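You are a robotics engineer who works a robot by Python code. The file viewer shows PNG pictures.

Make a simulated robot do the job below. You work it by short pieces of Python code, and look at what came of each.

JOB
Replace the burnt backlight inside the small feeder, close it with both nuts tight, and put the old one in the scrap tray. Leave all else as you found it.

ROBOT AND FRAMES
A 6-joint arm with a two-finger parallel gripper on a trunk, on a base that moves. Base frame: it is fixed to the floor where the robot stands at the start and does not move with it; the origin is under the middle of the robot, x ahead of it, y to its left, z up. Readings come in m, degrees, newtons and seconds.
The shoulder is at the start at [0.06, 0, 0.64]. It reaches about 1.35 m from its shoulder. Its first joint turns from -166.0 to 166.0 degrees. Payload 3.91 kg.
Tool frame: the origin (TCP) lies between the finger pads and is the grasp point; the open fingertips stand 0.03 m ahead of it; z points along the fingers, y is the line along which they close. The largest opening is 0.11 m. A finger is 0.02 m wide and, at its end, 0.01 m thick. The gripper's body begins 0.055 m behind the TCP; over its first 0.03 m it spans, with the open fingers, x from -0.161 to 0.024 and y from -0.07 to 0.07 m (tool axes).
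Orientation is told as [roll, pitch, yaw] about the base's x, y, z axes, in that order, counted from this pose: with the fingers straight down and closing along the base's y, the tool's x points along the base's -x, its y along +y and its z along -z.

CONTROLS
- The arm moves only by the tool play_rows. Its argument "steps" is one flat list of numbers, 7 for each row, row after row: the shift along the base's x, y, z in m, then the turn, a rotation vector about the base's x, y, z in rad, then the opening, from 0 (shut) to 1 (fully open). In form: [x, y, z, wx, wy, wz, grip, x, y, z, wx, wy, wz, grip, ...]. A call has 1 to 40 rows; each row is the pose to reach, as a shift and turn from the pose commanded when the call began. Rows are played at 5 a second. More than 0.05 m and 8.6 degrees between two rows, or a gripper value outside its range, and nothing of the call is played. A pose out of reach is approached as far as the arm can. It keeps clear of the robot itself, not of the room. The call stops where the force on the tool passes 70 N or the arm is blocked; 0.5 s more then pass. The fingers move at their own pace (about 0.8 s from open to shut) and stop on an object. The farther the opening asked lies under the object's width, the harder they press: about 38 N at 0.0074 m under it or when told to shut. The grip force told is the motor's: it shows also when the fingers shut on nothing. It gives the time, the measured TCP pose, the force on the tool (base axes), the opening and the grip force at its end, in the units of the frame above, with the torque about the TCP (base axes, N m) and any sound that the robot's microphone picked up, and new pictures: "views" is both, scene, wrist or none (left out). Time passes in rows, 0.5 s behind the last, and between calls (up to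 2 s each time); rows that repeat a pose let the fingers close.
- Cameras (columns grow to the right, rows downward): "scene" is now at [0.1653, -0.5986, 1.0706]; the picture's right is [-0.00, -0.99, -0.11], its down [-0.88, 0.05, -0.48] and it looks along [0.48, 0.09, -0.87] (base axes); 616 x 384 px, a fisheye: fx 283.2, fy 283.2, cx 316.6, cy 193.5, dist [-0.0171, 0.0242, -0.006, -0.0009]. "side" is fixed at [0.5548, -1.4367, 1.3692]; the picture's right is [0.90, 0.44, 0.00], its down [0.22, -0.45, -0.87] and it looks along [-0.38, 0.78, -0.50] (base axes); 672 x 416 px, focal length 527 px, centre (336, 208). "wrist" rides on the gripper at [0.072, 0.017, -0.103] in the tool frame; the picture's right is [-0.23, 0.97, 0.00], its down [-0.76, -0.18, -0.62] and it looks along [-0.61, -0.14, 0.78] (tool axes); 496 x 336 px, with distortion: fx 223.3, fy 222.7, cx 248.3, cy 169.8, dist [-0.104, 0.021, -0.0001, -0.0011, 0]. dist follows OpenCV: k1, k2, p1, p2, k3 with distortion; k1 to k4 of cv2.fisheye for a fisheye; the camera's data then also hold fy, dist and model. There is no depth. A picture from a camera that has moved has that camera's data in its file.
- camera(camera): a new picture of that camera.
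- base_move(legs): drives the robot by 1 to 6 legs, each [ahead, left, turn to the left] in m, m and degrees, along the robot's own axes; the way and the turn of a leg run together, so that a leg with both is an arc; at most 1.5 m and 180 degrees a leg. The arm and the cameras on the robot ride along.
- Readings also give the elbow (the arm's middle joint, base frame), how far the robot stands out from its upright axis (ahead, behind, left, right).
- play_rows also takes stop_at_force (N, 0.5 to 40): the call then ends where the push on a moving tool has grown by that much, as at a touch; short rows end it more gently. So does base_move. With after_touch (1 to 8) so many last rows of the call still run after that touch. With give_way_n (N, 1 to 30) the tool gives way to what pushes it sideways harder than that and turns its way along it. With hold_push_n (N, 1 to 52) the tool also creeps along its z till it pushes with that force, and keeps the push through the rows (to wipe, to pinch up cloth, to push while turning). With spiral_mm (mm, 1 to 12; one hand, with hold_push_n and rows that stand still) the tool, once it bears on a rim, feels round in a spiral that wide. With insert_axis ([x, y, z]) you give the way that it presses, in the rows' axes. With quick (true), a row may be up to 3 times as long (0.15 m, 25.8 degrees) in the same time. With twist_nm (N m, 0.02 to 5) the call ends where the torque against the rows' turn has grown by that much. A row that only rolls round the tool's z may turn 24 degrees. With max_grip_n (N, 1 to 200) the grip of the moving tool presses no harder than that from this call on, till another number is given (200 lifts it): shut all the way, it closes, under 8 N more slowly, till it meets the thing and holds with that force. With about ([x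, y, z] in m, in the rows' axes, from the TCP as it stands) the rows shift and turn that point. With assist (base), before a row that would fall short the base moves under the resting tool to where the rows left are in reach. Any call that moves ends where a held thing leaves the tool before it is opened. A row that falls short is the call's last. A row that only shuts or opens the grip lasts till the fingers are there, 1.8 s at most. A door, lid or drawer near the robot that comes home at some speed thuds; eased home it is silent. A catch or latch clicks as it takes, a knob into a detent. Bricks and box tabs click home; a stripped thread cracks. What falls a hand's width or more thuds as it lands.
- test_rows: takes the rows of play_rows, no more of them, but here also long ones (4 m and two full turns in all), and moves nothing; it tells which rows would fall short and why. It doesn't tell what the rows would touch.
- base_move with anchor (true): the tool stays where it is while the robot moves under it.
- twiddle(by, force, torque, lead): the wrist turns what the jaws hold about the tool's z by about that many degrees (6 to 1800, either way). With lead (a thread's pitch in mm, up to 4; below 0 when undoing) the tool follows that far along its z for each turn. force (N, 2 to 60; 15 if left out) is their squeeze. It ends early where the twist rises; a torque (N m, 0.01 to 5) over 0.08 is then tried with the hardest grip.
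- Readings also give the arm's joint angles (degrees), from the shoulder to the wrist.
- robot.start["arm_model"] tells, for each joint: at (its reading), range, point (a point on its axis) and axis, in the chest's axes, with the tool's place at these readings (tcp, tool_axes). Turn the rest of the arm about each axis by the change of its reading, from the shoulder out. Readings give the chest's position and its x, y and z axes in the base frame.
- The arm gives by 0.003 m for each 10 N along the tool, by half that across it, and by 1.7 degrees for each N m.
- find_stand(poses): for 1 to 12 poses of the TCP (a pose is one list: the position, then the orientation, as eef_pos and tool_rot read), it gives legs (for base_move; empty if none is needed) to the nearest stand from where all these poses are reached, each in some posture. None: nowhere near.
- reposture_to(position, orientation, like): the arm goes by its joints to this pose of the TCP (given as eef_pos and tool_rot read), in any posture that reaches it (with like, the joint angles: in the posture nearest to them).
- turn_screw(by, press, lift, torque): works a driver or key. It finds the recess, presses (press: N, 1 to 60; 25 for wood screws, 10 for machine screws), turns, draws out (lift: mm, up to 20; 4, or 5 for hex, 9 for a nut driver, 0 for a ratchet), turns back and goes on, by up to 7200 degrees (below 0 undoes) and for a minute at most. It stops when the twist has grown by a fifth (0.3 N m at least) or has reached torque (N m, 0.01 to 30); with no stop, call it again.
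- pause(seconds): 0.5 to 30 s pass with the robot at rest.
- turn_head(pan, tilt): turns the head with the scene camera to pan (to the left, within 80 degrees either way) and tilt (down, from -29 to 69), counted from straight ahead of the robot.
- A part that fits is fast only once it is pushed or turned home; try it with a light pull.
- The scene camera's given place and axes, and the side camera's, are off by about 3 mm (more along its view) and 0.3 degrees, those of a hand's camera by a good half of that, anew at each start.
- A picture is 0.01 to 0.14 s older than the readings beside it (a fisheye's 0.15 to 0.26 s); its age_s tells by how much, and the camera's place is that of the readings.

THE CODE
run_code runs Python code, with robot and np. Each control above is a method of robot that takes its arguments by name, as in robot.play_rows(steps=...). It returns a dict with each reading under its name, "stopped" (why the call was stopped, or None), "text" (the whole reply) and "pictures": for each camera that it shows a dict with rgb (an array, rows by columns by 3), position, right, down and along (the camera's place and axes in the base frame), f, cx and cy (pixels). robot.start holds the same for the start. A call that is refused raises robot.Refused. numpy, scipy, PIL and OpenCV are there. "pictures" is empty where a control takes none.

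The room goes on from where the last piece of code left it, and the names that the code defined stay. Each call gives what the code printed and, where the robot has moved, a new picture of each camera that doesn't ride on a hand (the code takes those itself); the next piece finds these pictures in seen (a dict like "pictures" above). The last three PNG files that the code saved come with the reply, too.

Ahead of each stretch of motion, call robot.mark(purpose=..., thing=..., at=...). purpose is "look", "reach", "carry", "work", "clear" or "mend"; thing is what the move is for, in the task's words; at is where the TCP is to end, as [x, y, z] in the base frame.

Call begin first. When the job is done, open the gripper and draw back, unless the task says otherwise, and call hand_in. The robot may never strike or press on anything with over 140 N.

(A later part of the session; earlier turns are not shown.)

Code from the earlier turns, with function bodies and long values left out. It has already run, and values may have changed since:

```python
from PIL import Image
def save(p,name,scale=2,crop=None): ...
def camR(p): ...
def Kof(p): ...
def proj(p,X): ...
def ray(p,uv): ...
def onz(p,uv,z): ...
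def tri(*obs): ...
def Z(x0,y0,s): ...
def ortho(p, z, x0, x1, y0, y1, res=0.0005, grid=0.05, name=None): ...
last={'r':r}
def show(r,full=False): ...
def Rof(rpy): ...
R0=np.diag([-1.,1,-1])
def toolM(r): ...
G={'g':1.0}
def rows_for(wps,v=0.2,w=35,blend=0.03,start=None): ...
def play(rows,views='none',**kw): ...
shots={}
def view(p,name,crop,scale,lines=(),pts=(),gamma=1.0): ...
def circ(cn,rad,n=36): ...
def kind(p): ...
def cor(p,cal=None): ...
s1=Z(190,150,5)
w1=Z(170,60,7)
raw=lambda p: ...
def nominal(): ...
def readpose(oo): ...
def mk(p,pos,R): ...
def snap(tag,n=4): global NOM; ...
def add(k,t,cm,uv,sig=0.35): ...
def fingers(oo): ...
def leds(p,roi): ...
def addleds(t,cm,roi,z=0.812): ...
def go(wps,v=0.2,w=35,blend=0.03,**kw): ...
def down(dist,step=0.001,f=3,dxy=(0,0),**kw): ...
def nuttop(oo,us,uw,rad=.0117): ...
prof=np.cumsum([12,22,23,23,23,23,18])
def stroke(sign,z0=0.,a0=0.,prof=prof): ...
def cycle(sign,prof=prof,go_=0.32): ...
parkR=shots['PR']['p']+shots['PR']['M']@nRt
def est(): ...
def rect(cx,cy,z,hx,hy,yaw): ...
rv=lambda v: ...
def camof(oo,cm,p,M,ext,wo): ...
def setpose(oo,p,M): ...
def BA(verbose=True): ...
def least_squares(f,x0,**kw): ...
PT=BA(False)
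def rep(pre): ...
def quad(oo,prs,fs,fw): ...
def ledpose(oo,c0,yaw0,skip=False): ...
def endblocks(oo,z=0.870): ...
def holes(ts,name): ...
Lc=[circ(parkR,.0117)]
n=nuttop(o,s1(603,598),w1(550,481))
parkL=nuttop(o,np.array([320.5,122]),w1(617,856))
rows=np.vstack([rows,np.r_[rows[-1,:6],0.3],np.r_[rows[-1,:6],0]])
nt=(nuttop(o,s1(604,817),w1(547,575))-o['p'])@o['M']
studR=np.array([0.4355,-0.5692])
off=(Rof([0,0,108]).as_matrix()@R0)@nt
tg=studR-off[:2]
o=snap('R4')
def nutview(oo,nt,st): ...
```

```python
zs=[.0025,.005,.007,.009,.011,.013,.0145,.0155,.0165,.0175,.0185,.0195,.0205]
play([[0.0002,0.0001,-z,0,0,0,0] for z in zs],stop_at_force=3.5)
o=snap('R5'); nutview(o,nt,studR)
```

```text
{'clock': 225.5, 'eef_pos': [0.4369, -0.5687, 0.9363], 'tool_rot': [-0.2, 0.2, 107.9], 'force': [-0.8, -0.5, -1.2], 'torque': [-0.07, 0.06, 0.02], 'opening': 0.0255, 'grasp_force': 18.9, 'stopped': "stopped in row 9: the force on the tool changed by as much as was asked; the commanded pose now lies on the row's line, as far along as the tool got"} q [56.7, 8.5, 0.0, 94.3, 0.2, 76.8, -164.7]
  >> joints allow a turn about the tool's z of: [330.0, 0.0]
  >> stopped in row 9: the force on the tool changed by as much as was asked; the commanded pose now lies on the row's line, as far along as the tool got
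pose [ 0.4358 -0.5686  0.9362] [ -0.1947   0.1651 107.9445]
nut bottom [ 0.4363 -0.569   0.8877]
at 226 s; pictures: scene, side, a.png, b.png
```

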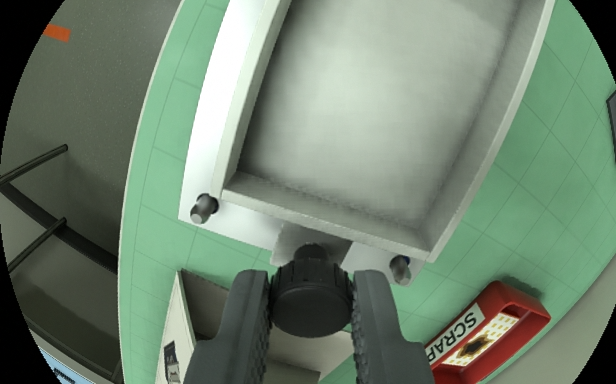

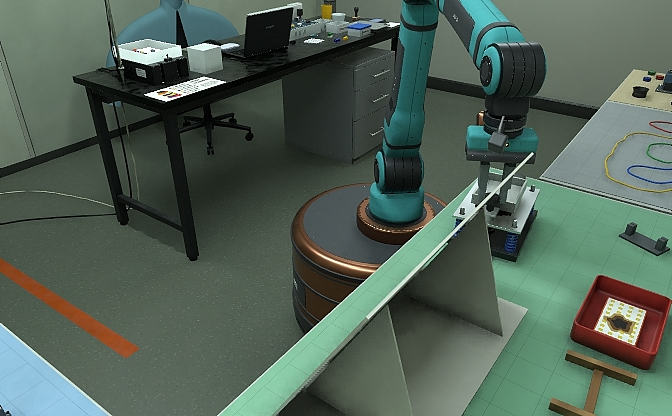

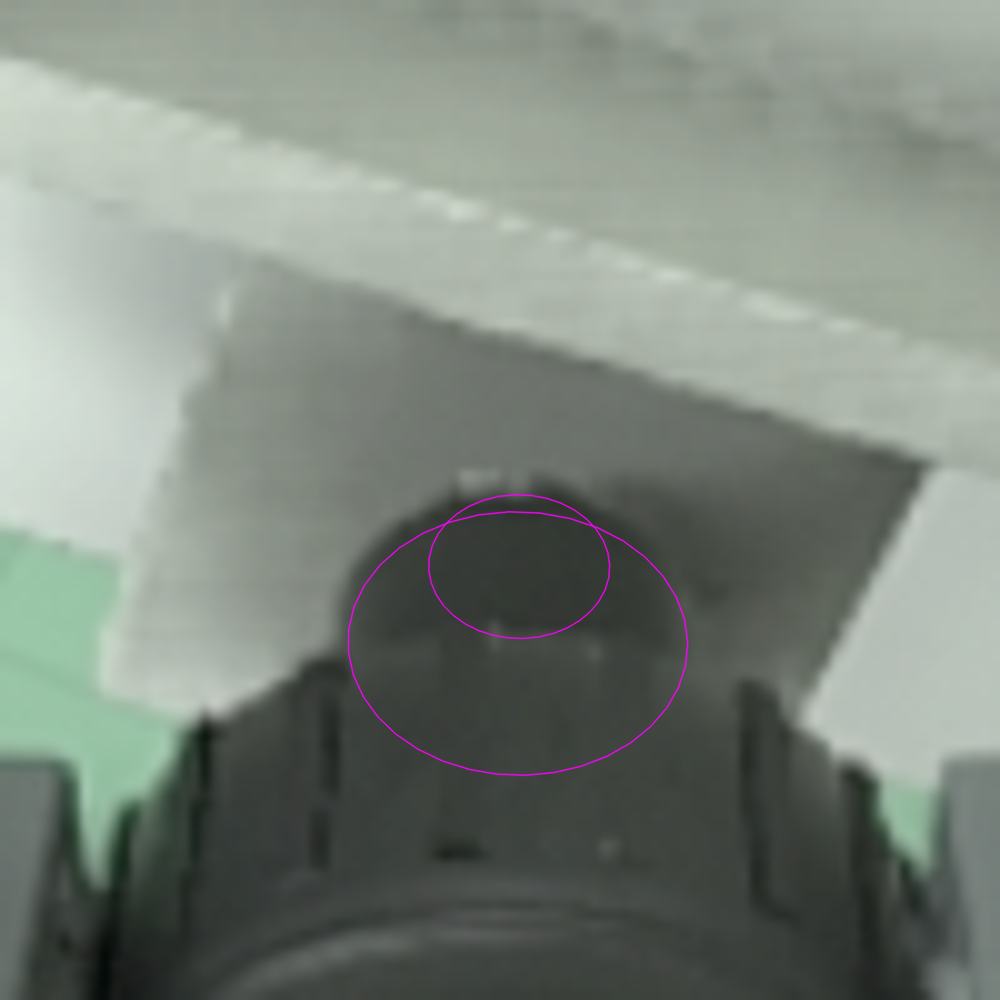

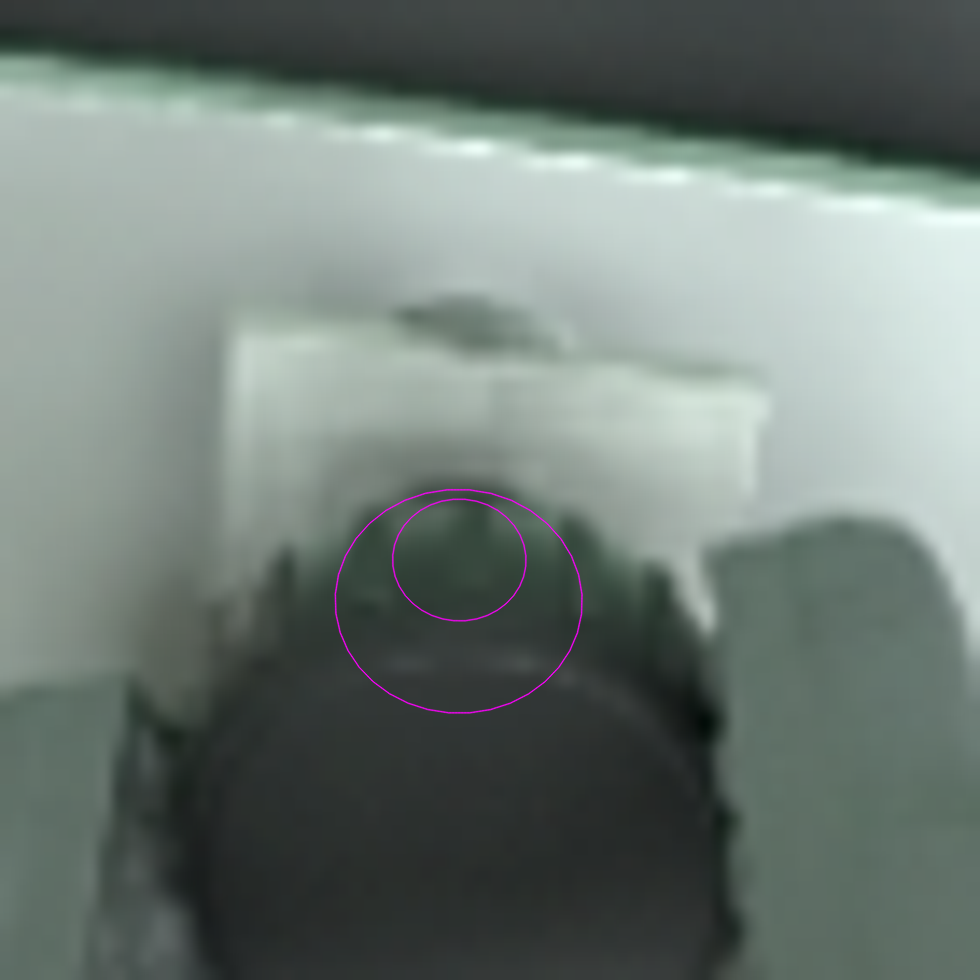

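```python
robot.mark(purpose='work',thing='right nut',at=[0.4358,-0.569,0.9315])
def brief(i,r):
    last['r']=r; G['g']=0
    print(i,r['clock'],r['eef_pos'],r['tool_rot'],r['force'],r['torque'],r['opening'],r['stopped'],[l for l in r['text'].splitlines() if 'sound' in l or 'heard' in l])
rows=np.array(stroke(-1,-0.0007),float); rows[0,2]/=2
r=robot.play_rows(steps=rows.ravel().tolist(),twist_nm=0.2); brief(1,r)
for i in range(2):
    if r['stopped'] or np.linalg.norm(r['force'])>8: break
    r=robot.play_rows(steps=np.ravel(cycle(-1)).astype(float).tolist(),twist_nm=0.2); brief(i+2,r)
o=snap('R6'); Lc=[circ([*studR,0.9135],.0117)]
view(o['scene'],'a.png',(190,150,450,384),5,Lc,gamma=.6)
view(o['wrist'],'b.png',(170,60,330,220),7,Lc,gamma=.7);
```

```text
1 227.5 [0.437, -0.569, 0.9359] [-0.3, 0.2, -35.7] [-1.8, -1.3, 1.3] [-0.07, -0.02, 0.0] 0.0255 None []
2 232.4 [0.4338, -0.5693, 0.9346] [-0.1, 0.0, -36.0] [0.0, -0.2, 1.4] [-0.09, -0.01, 0.03] 0.0258 None []
3 237.4 [0.4357, -0.5688, 0.9334] [-0.4, 0.0, -35.9] [-0.5, -2.1, 0.2] [-0.05, 0.02, 0.0] 0.0259 None []
pose [ 0.4355 -0.569   0.934 ] [ -0.3573   0.0158 -35.8908]
at 237 s; pictures: scene, side, a.png, b.png
```

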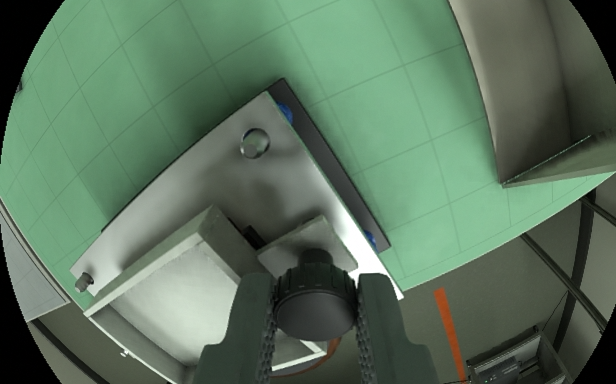

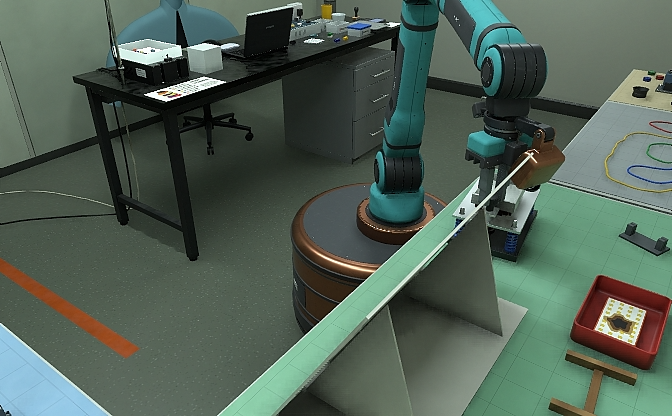

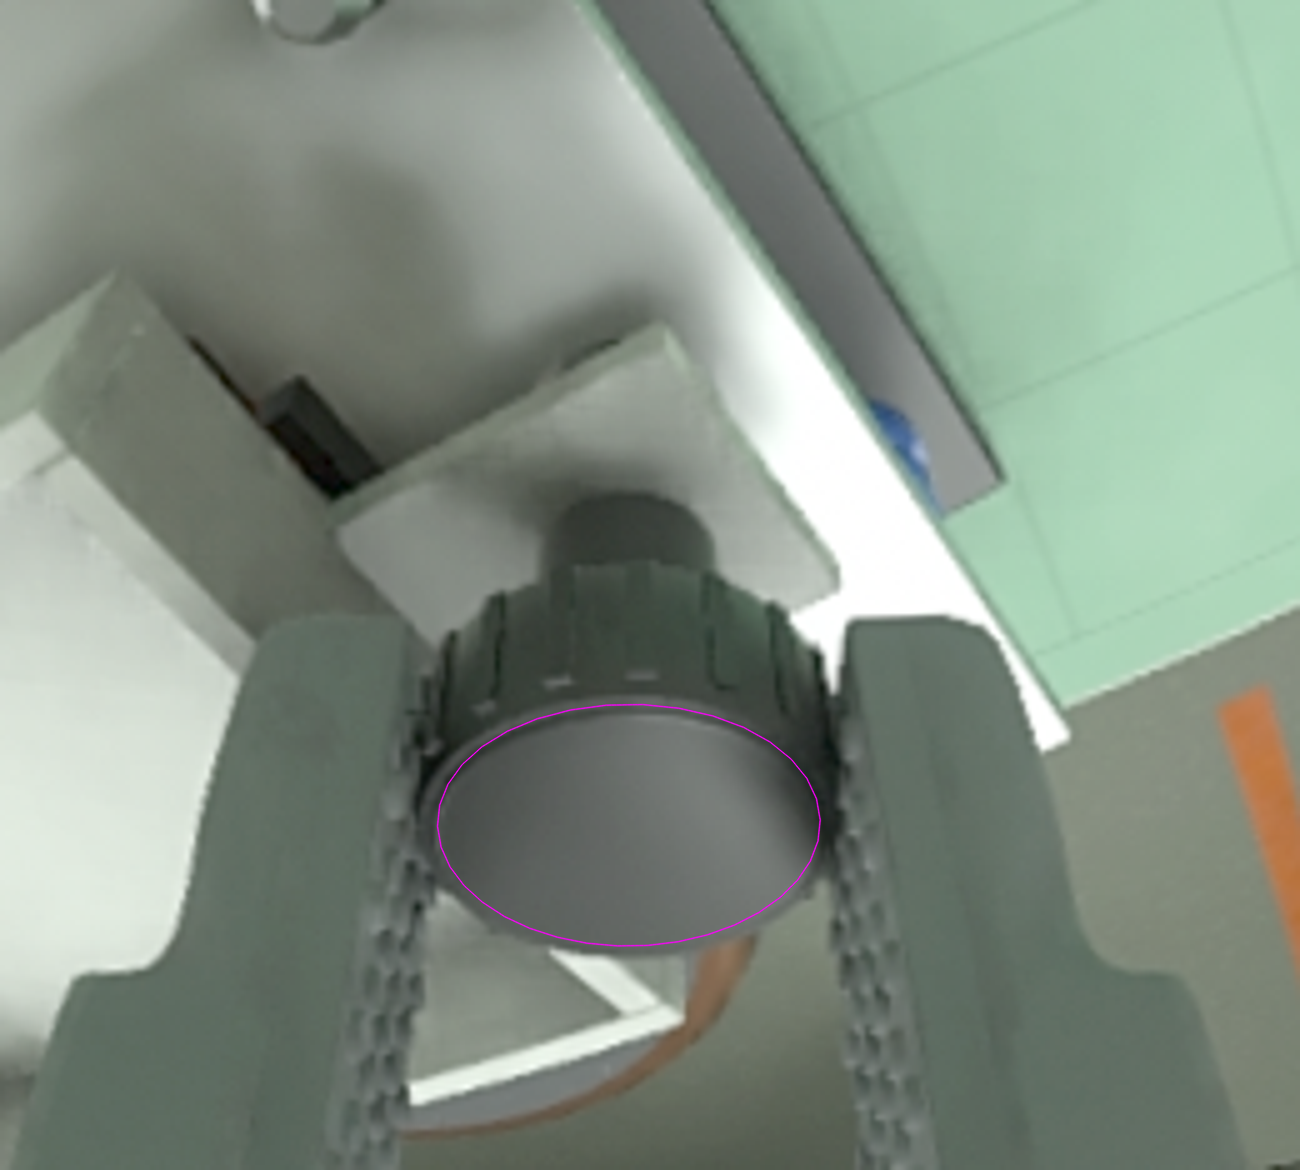

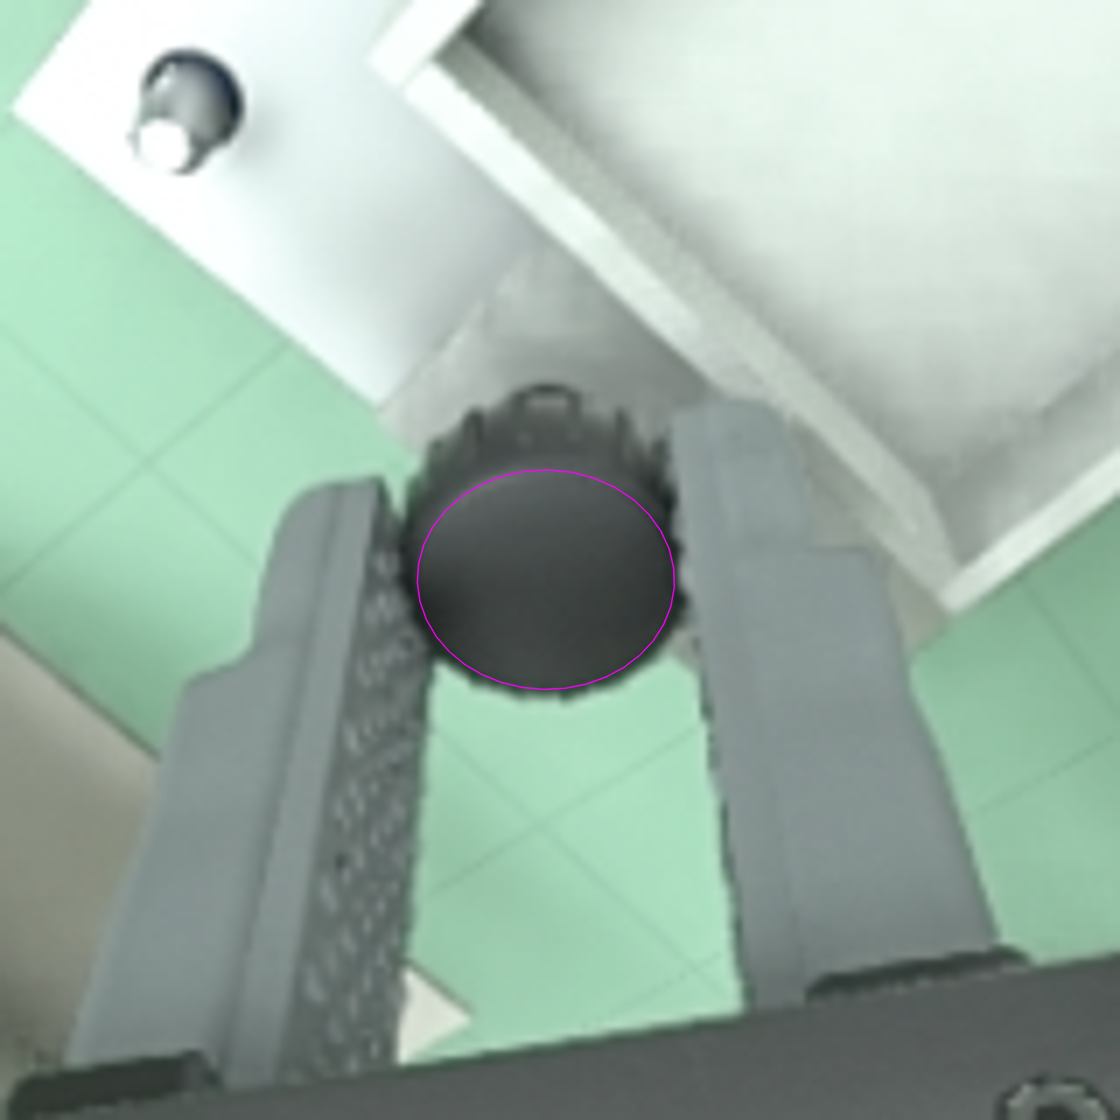

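```python
for i in range(3):
    r=robot.play_rows(steps=np.ravel(cycle(-1)).astype(float).tolist(),twist_nm=0.2); brief(i+4,r)
    if r['stopped'] or np.linalg.norm(r['force'])>8: break
o=snap('R7')
Image.fromarray(np.hstack([view(shots[t]['scene'],None,(240,200,400,350),5,gamma=.6) for t in('R6','R7')])).save('a.png')
Image.fromarray(np.hstack([view(shots[t]['wrist'],None,(200,80,300,180),8,gamma=.7) for t in('R6','R7')])).save('b.png')
```

```text
4 242.4 [0.4362, -0.5689, 0.933] [0.1, 0.2, -35.9] [-1.2, 0.9, -0.2] [-0.03, 0.0, 0.04] 0.0259 None []
5 247.7 [0.4358, -0.5681, 0.9324] [-0.3, 0.0, -35.8] [0.0, -0.5, 0.2] [-0.01, -0.04, 0.02] 0.026 None []
6 252.4 [0.4363, -0.5691, 0.9322] [-0.3, 0.1, -35.8] [-1.8, -0.1, 1.6] [-0.05, -0.01, 0.04] 0.0257 None []
pose [ 0.4366 -0.5689  0.9329] [ -0.2894   0.0475 -35.8325]
at 252 s; pictures: scene, side, a.png, b.png
```

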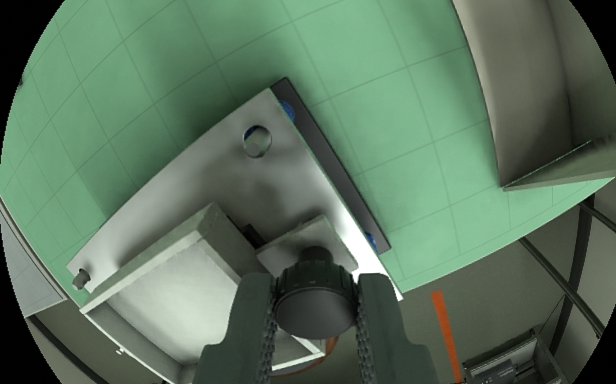

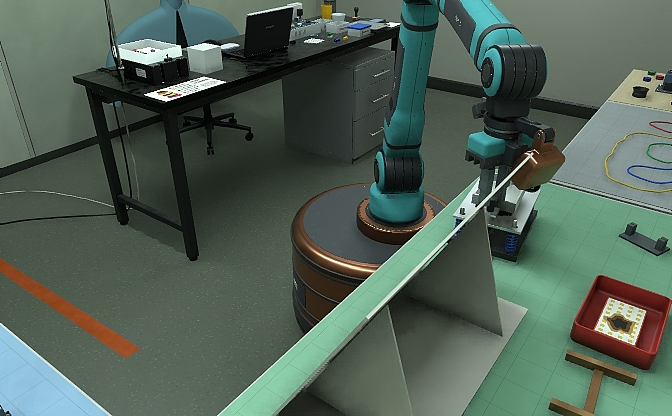

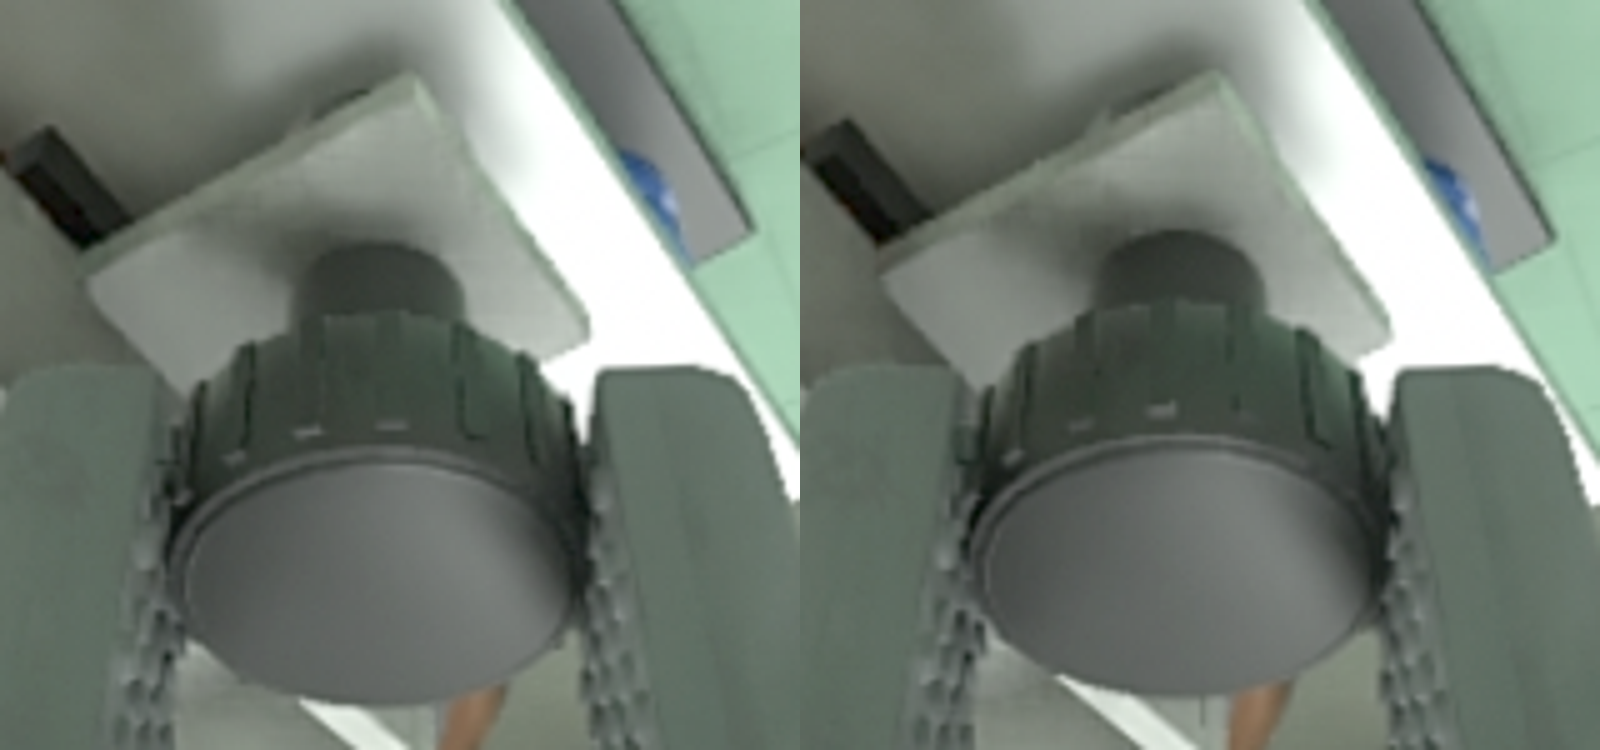

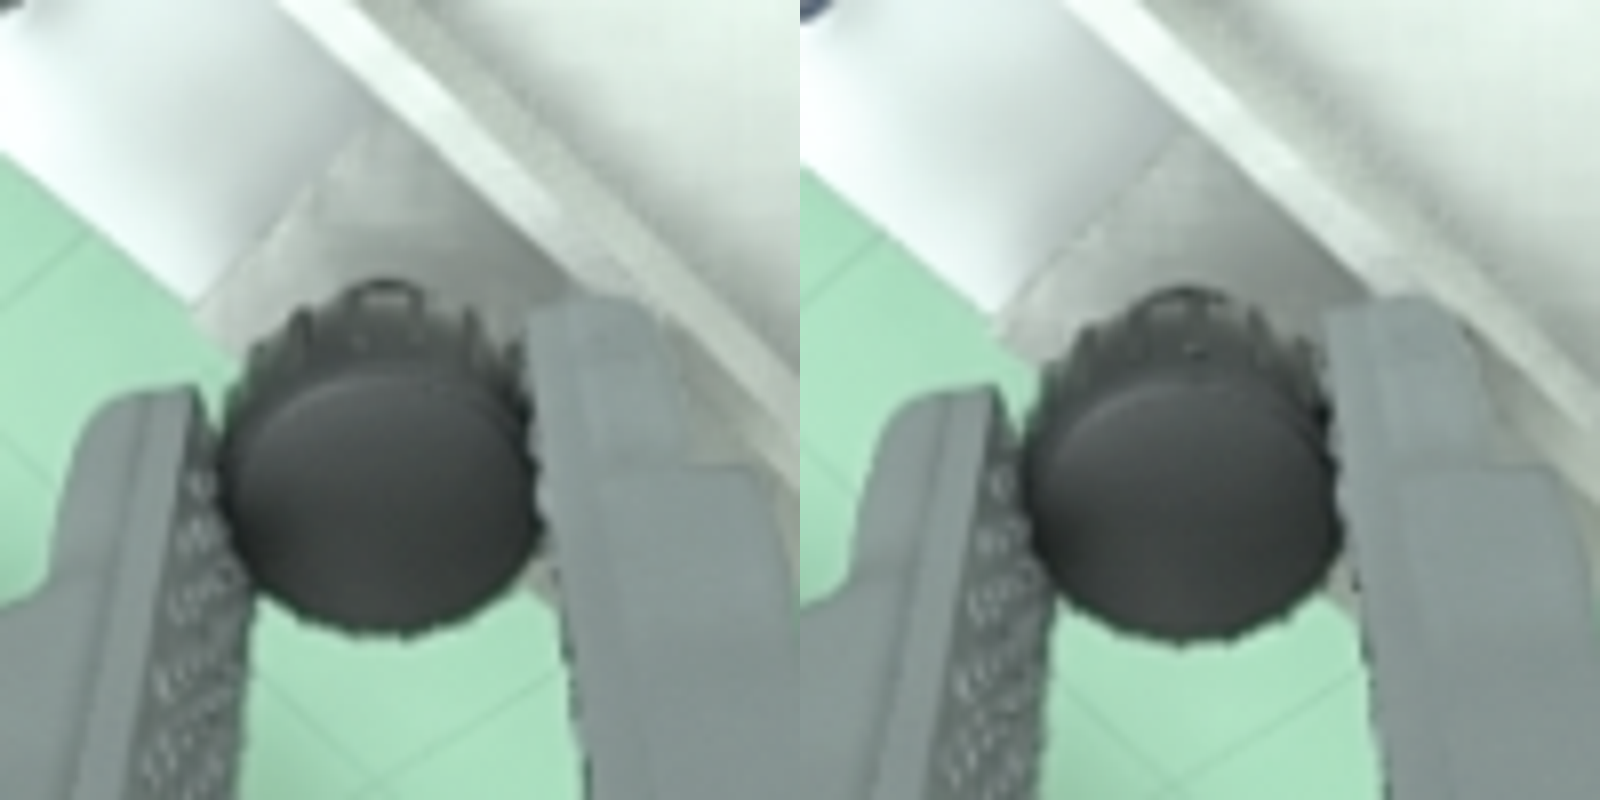

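```python
def cycle2(sign,step=9,go_=0.32,back=144.):
    pb=prof*back/144 if back>100 else np.linspace(0,back,int(np.ceil(back/20))+1)[1:]
    rows=[[0,0,0,0,0,0,go_]]+[[0,0,0,0,0,np.radians(-sign*a_),go_] for a_ in pb]+[[0,0,0,0,0,np.radians(-sign*back),0]]
    return rows+stroke(sign,0,-sign*back,np.arange(step,144.1,step))
for i in range(7,13):
    rows=cycle(-1) if i<10 else cycle2(-1)
    r=robot.play_rows(steps=np.ravel(rows).astype(float).tolist(),twist_nm=0.15); brief(i,r)
    if r['stopped'] or np.linalg.norm(r['force'])>8: break
print(r['text'])
o=snap('R8'); view(o['scene'],'a.png',(190,150,450,384),5,gamma=.6);
```

```text
7 257.3 [0.4347, -0.5691, 0.9332] [-0.4, 0.2, -35.8] [0.5, -2.7, 0.1] [-0.05, 0.01, 0.0] 0.0257 None []
8 262.3 [0.4343, -0.5689, 0.9332] [-0.2, -0.2, -36.0] [2.2, -0.7, 1.4] [-0.01, -0.03, 0.0] 0.0256 None []
9 267.2 [0.4351, -0.5688, 0.9308] [-0.4, 0.1, -36.1] [-1.5, -0.7, 1.9] [-0.04, -0.02, 0.05] 0.0257 None []
10 273.9 [0.4357, -0.5699, 0.9305] [-0.2, 0.0, -35.7] [-0.9, 0.9, 0.0] [0.02, -0.02, 0.06] 0.0257 None []
11 278.1 [0.4357, -0.5694, 0.9304] [-0.2, -0.1, 90.9] [1.2, 0.4, -0.4] [0.02, -0.02, -0.18] 0.0256 stopped in row 13: the torque grew by the amount asked; the commanded pose is now the measured one []
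clock: 278.1
eef_pos: [0.4357, -0.5694, 0.9304]
tool_rot: [-0.2, -0.1, 90.9]
force: [1.2, 0.4, -0.4]
torque: [0.02, -0.02, -0.18]
opening: 0.0256
grasp_force: 18.4
joint angles: [56.7, 8.6, 0.0, 94.6, 0.3, 76.6, -147.7]
elbow: [0.1348, -0.1122, 1.2195]
joints allow a turn about the tool's z of: [320.0, -20.0]
robot x, y, heading: [0.0003, -0.0007, 0.0]
stands out: [0.498, 0.305, 0.305, 0.67]
chest position: [0.0624, -0.0018, 0.6391]
chest axes: [[1.0, 0.0, -0.0026], [0.0, 1.0, 0.0024], [0.0026, -0.0024, 1.0]]
head pan, tilt: [0.1, 25.1]
stopped in row 13: the torque grew by the amount asked; the commanded pose is now the measured one
pose [ 0.4356 -0.569   0.9308] [-0.2406 -0.0898 90.8877]
at 278 s; pictures: scene, side, a.png
```

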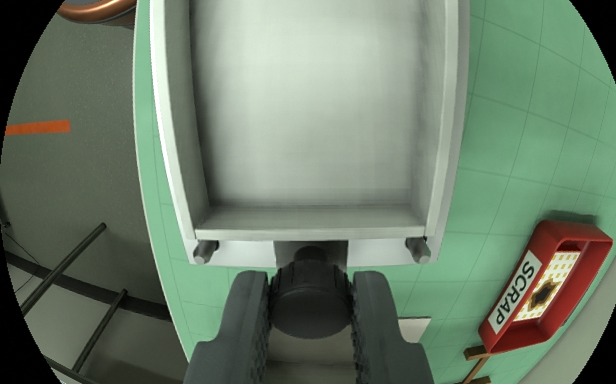

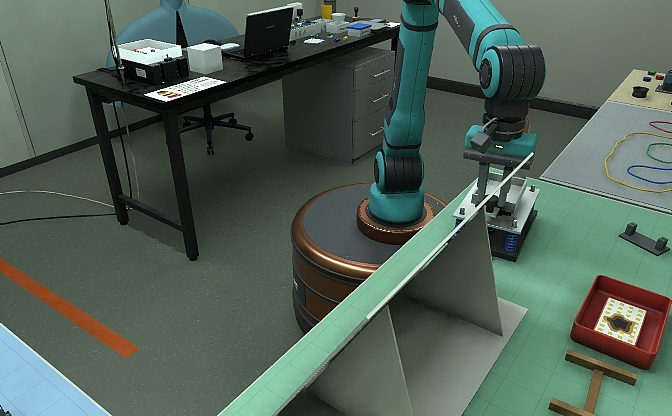

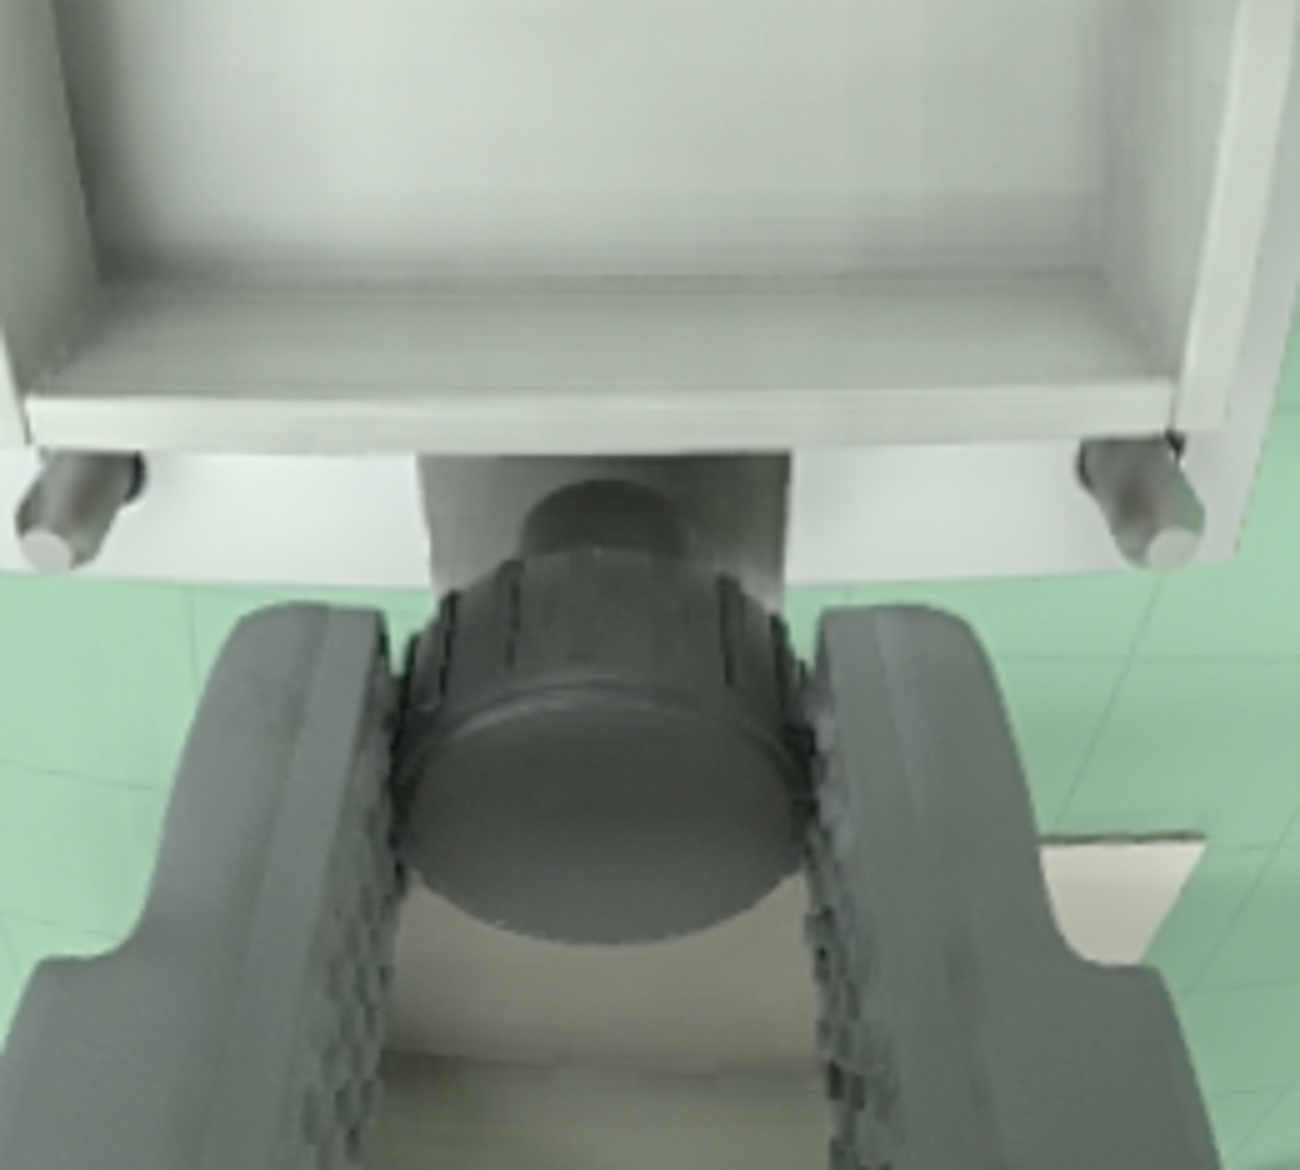

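```python
def snug(limit=0.35,maxdeg=40):
    tot=0
    while tot<maxdeg:
        r=robot.play_rows(steps=np.ravel([[0,0,0,0,0,-np.radians(a_),0] for a_ in (2,4)]).astype(float).tolist(),max_grip_n=200); tot+=4; brief(tot,r)
        if r['torque'][2]>limit or r['stopped'] or np.linalg.norm(r['force'])>12: break
snug(0.28,16)
o=snap('R9'); Image.fromarray(np.hstack([view(shots[t]['scene'],None,(180,150,450,384),3,gamma=.6) for t in('R8','R9')])).save('a.png')
```

```text
4 278.9 [0.4352, -0.5694, 0.9304] [-0.2, -0.1, 87.8] [-0.5, -1.2, -0.8] [-0.04, -0.03, 0.23] 0.0254 None []
8 279.5 [0.4352, -0.5694, 0.9304] [-0.3, 0.0, 84.1] [-1.9, -1.0, 1.2] [0.05, -0.08, 0.29] 0.0254 None []
pose [ 0.435  -0.5694  0.9313] [-0.2636 -0.0984 84.151 ]
at 280 s; pictures: scene, side, a.png
```

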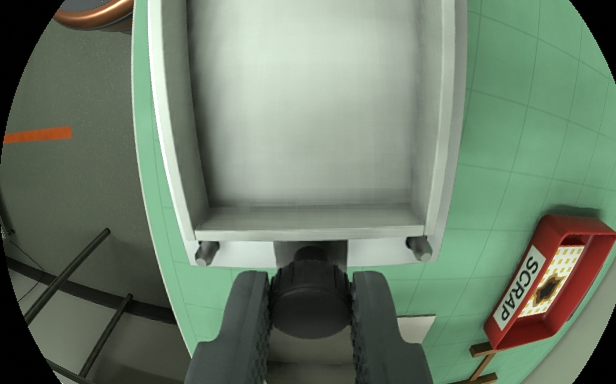

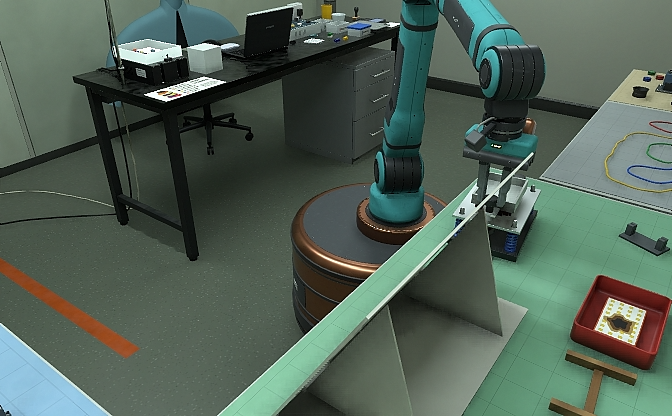

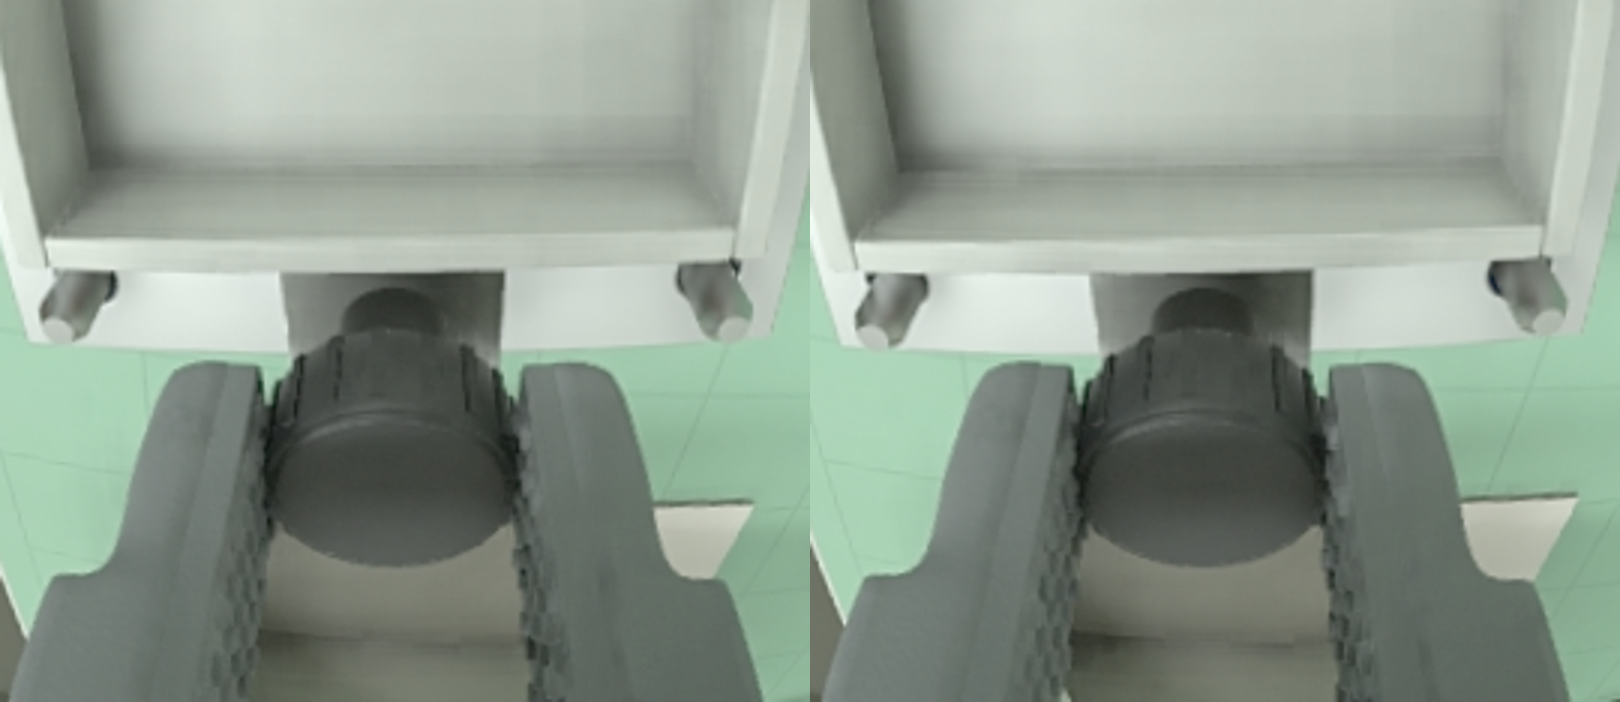

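```python
pins=[PT[k] for k in('pin FL','pin BL','pin FR','pin BR')]
view(o['wrist'],'a.png',(140,30,360,220),6,pts=pins); view(o['scene'],'b.png',(130,0,500,384),4,pts=pins); view(o['side'],'c.png',(440,140,600,280),7,pts=pins);
```

```text
at 280 s; pictures: a.png, b.png, c.png
```

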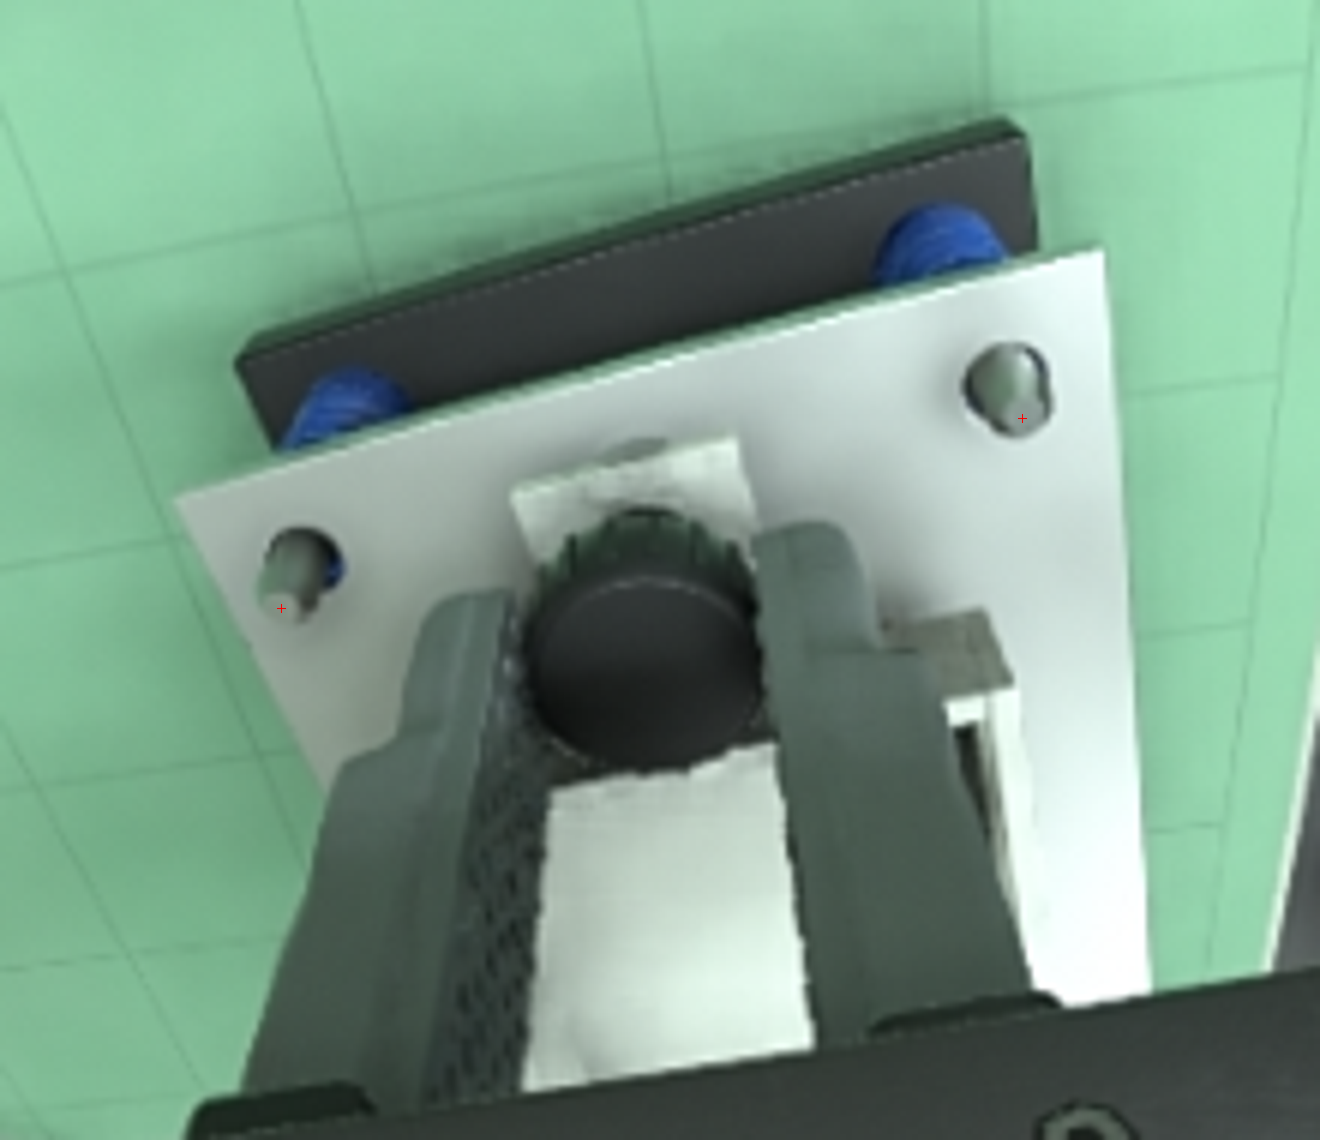

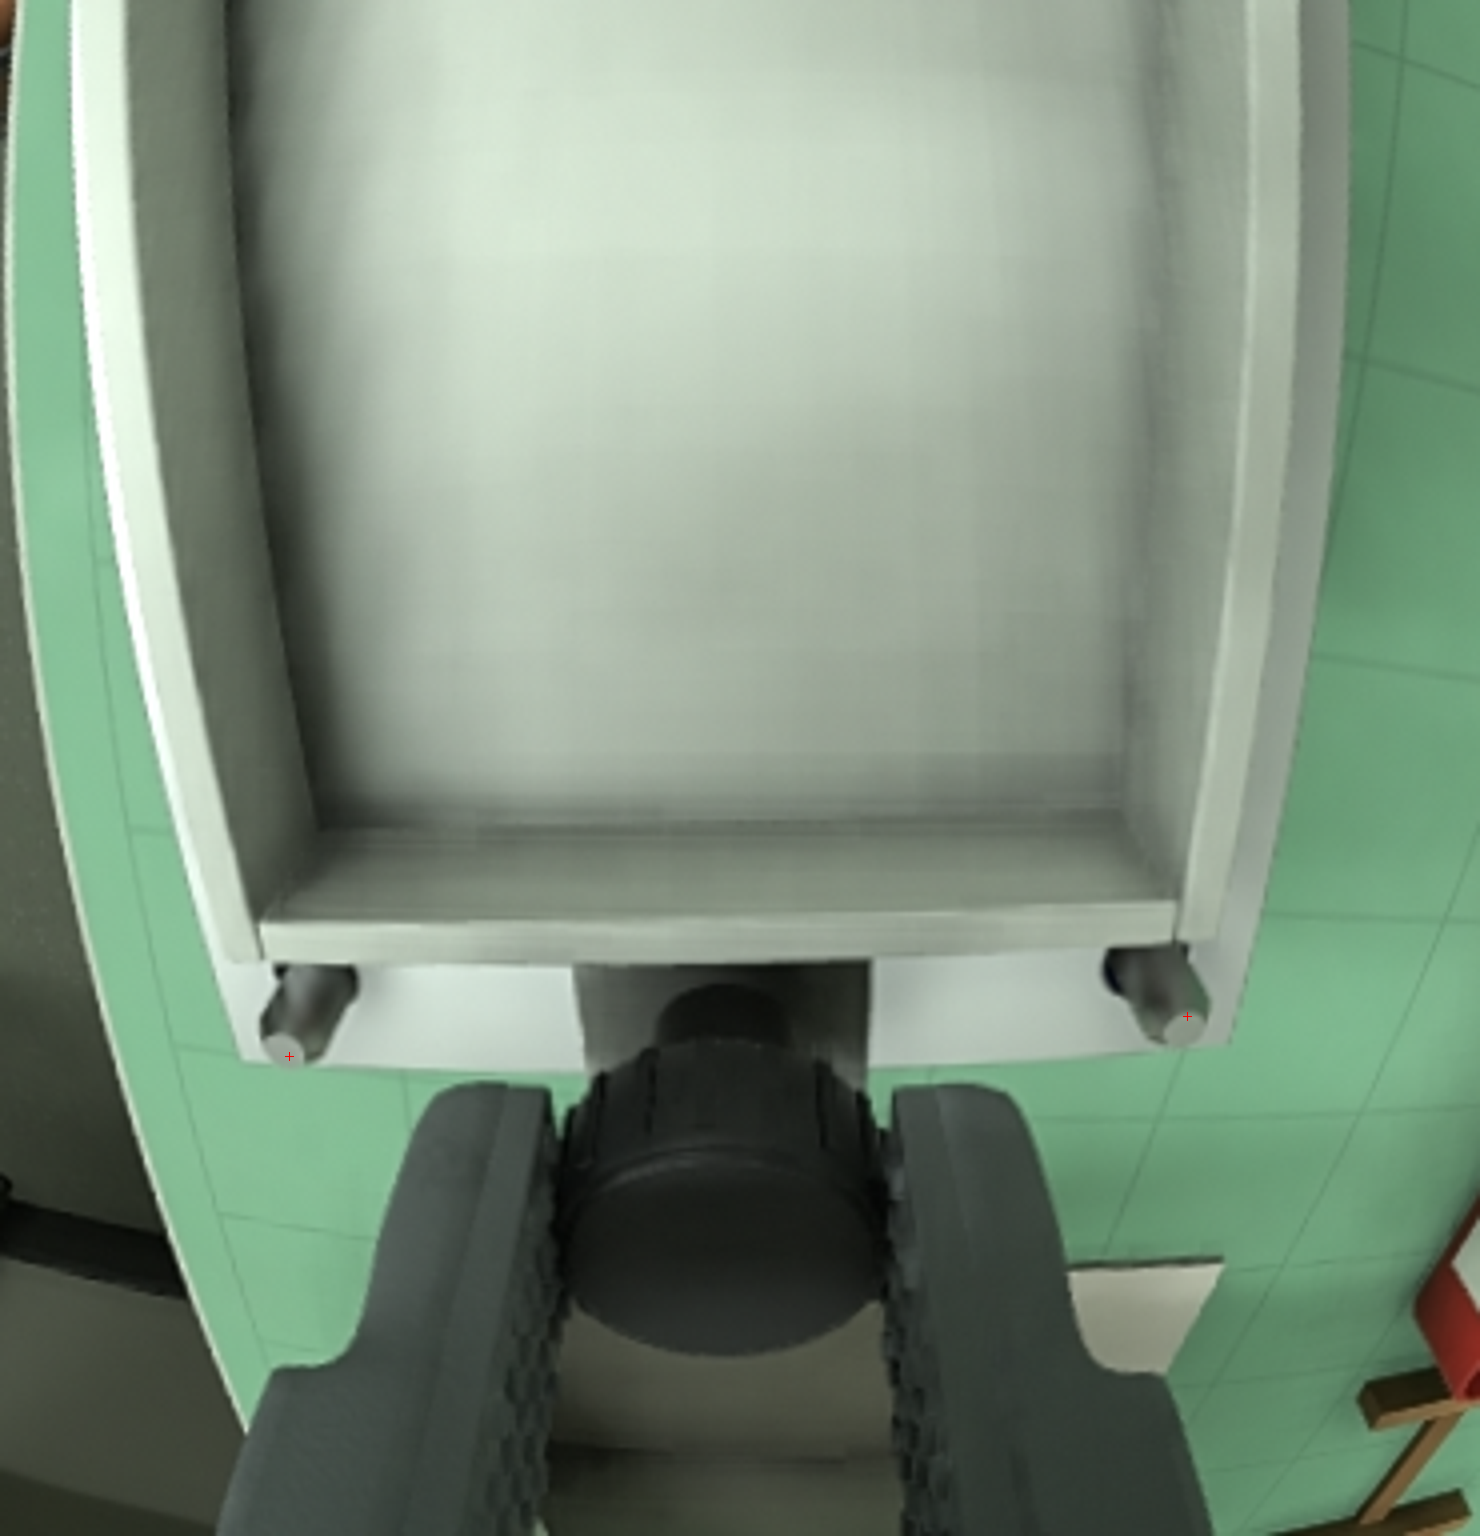

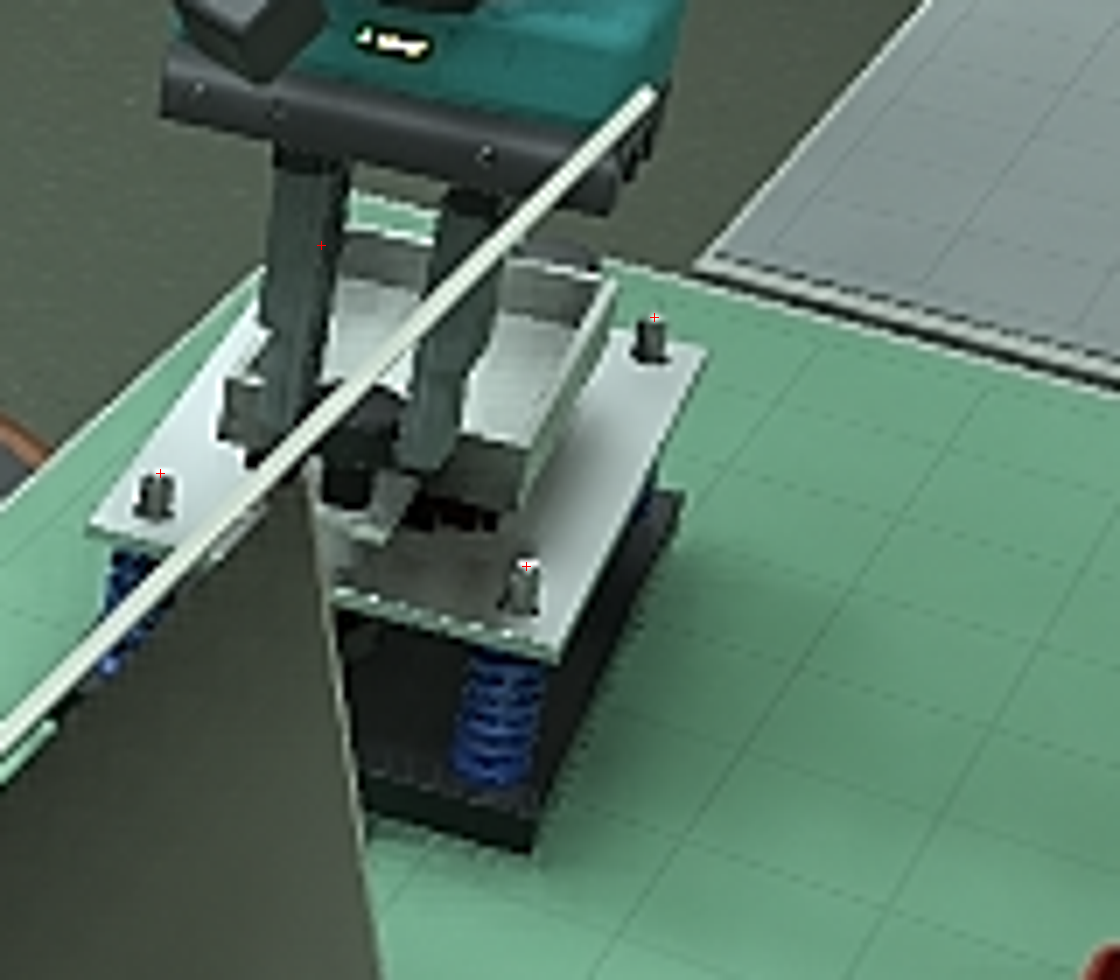

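```python
r=play([[0,0,0,0,0,-np.radians(a_),0] for a_ in (2,4,6,8)],twist_nm=0.25)
o=snap('R10'); view(o['wrist'],'a.png',(140,30,360,220),5,pts=pins);
```

```text
{'clock': 280.8, 'eef_pos': [0.4352, -0.5695, 0.9304], 'tool_rot': [-0.2, -0.1, 76.0], 'force': [-2.8, -1.7, 0.5], 'torque': [-0.05, 0.05, 0.42], 'opening': 0.0254, 'grasp_force': 37.1, 'stopped': None} q [56.7, 8.5, 0.0, 94.7, 0.3, 76.5, -132.8]
  >> joints allow a turn about the tool's z of: [300.0, -40.0]
pose [ 0.4348 -0.5696  0.9312] [-0.1976 -0.1186 76.01  ]
at 281 s; pictures: scene, side, a.png
```

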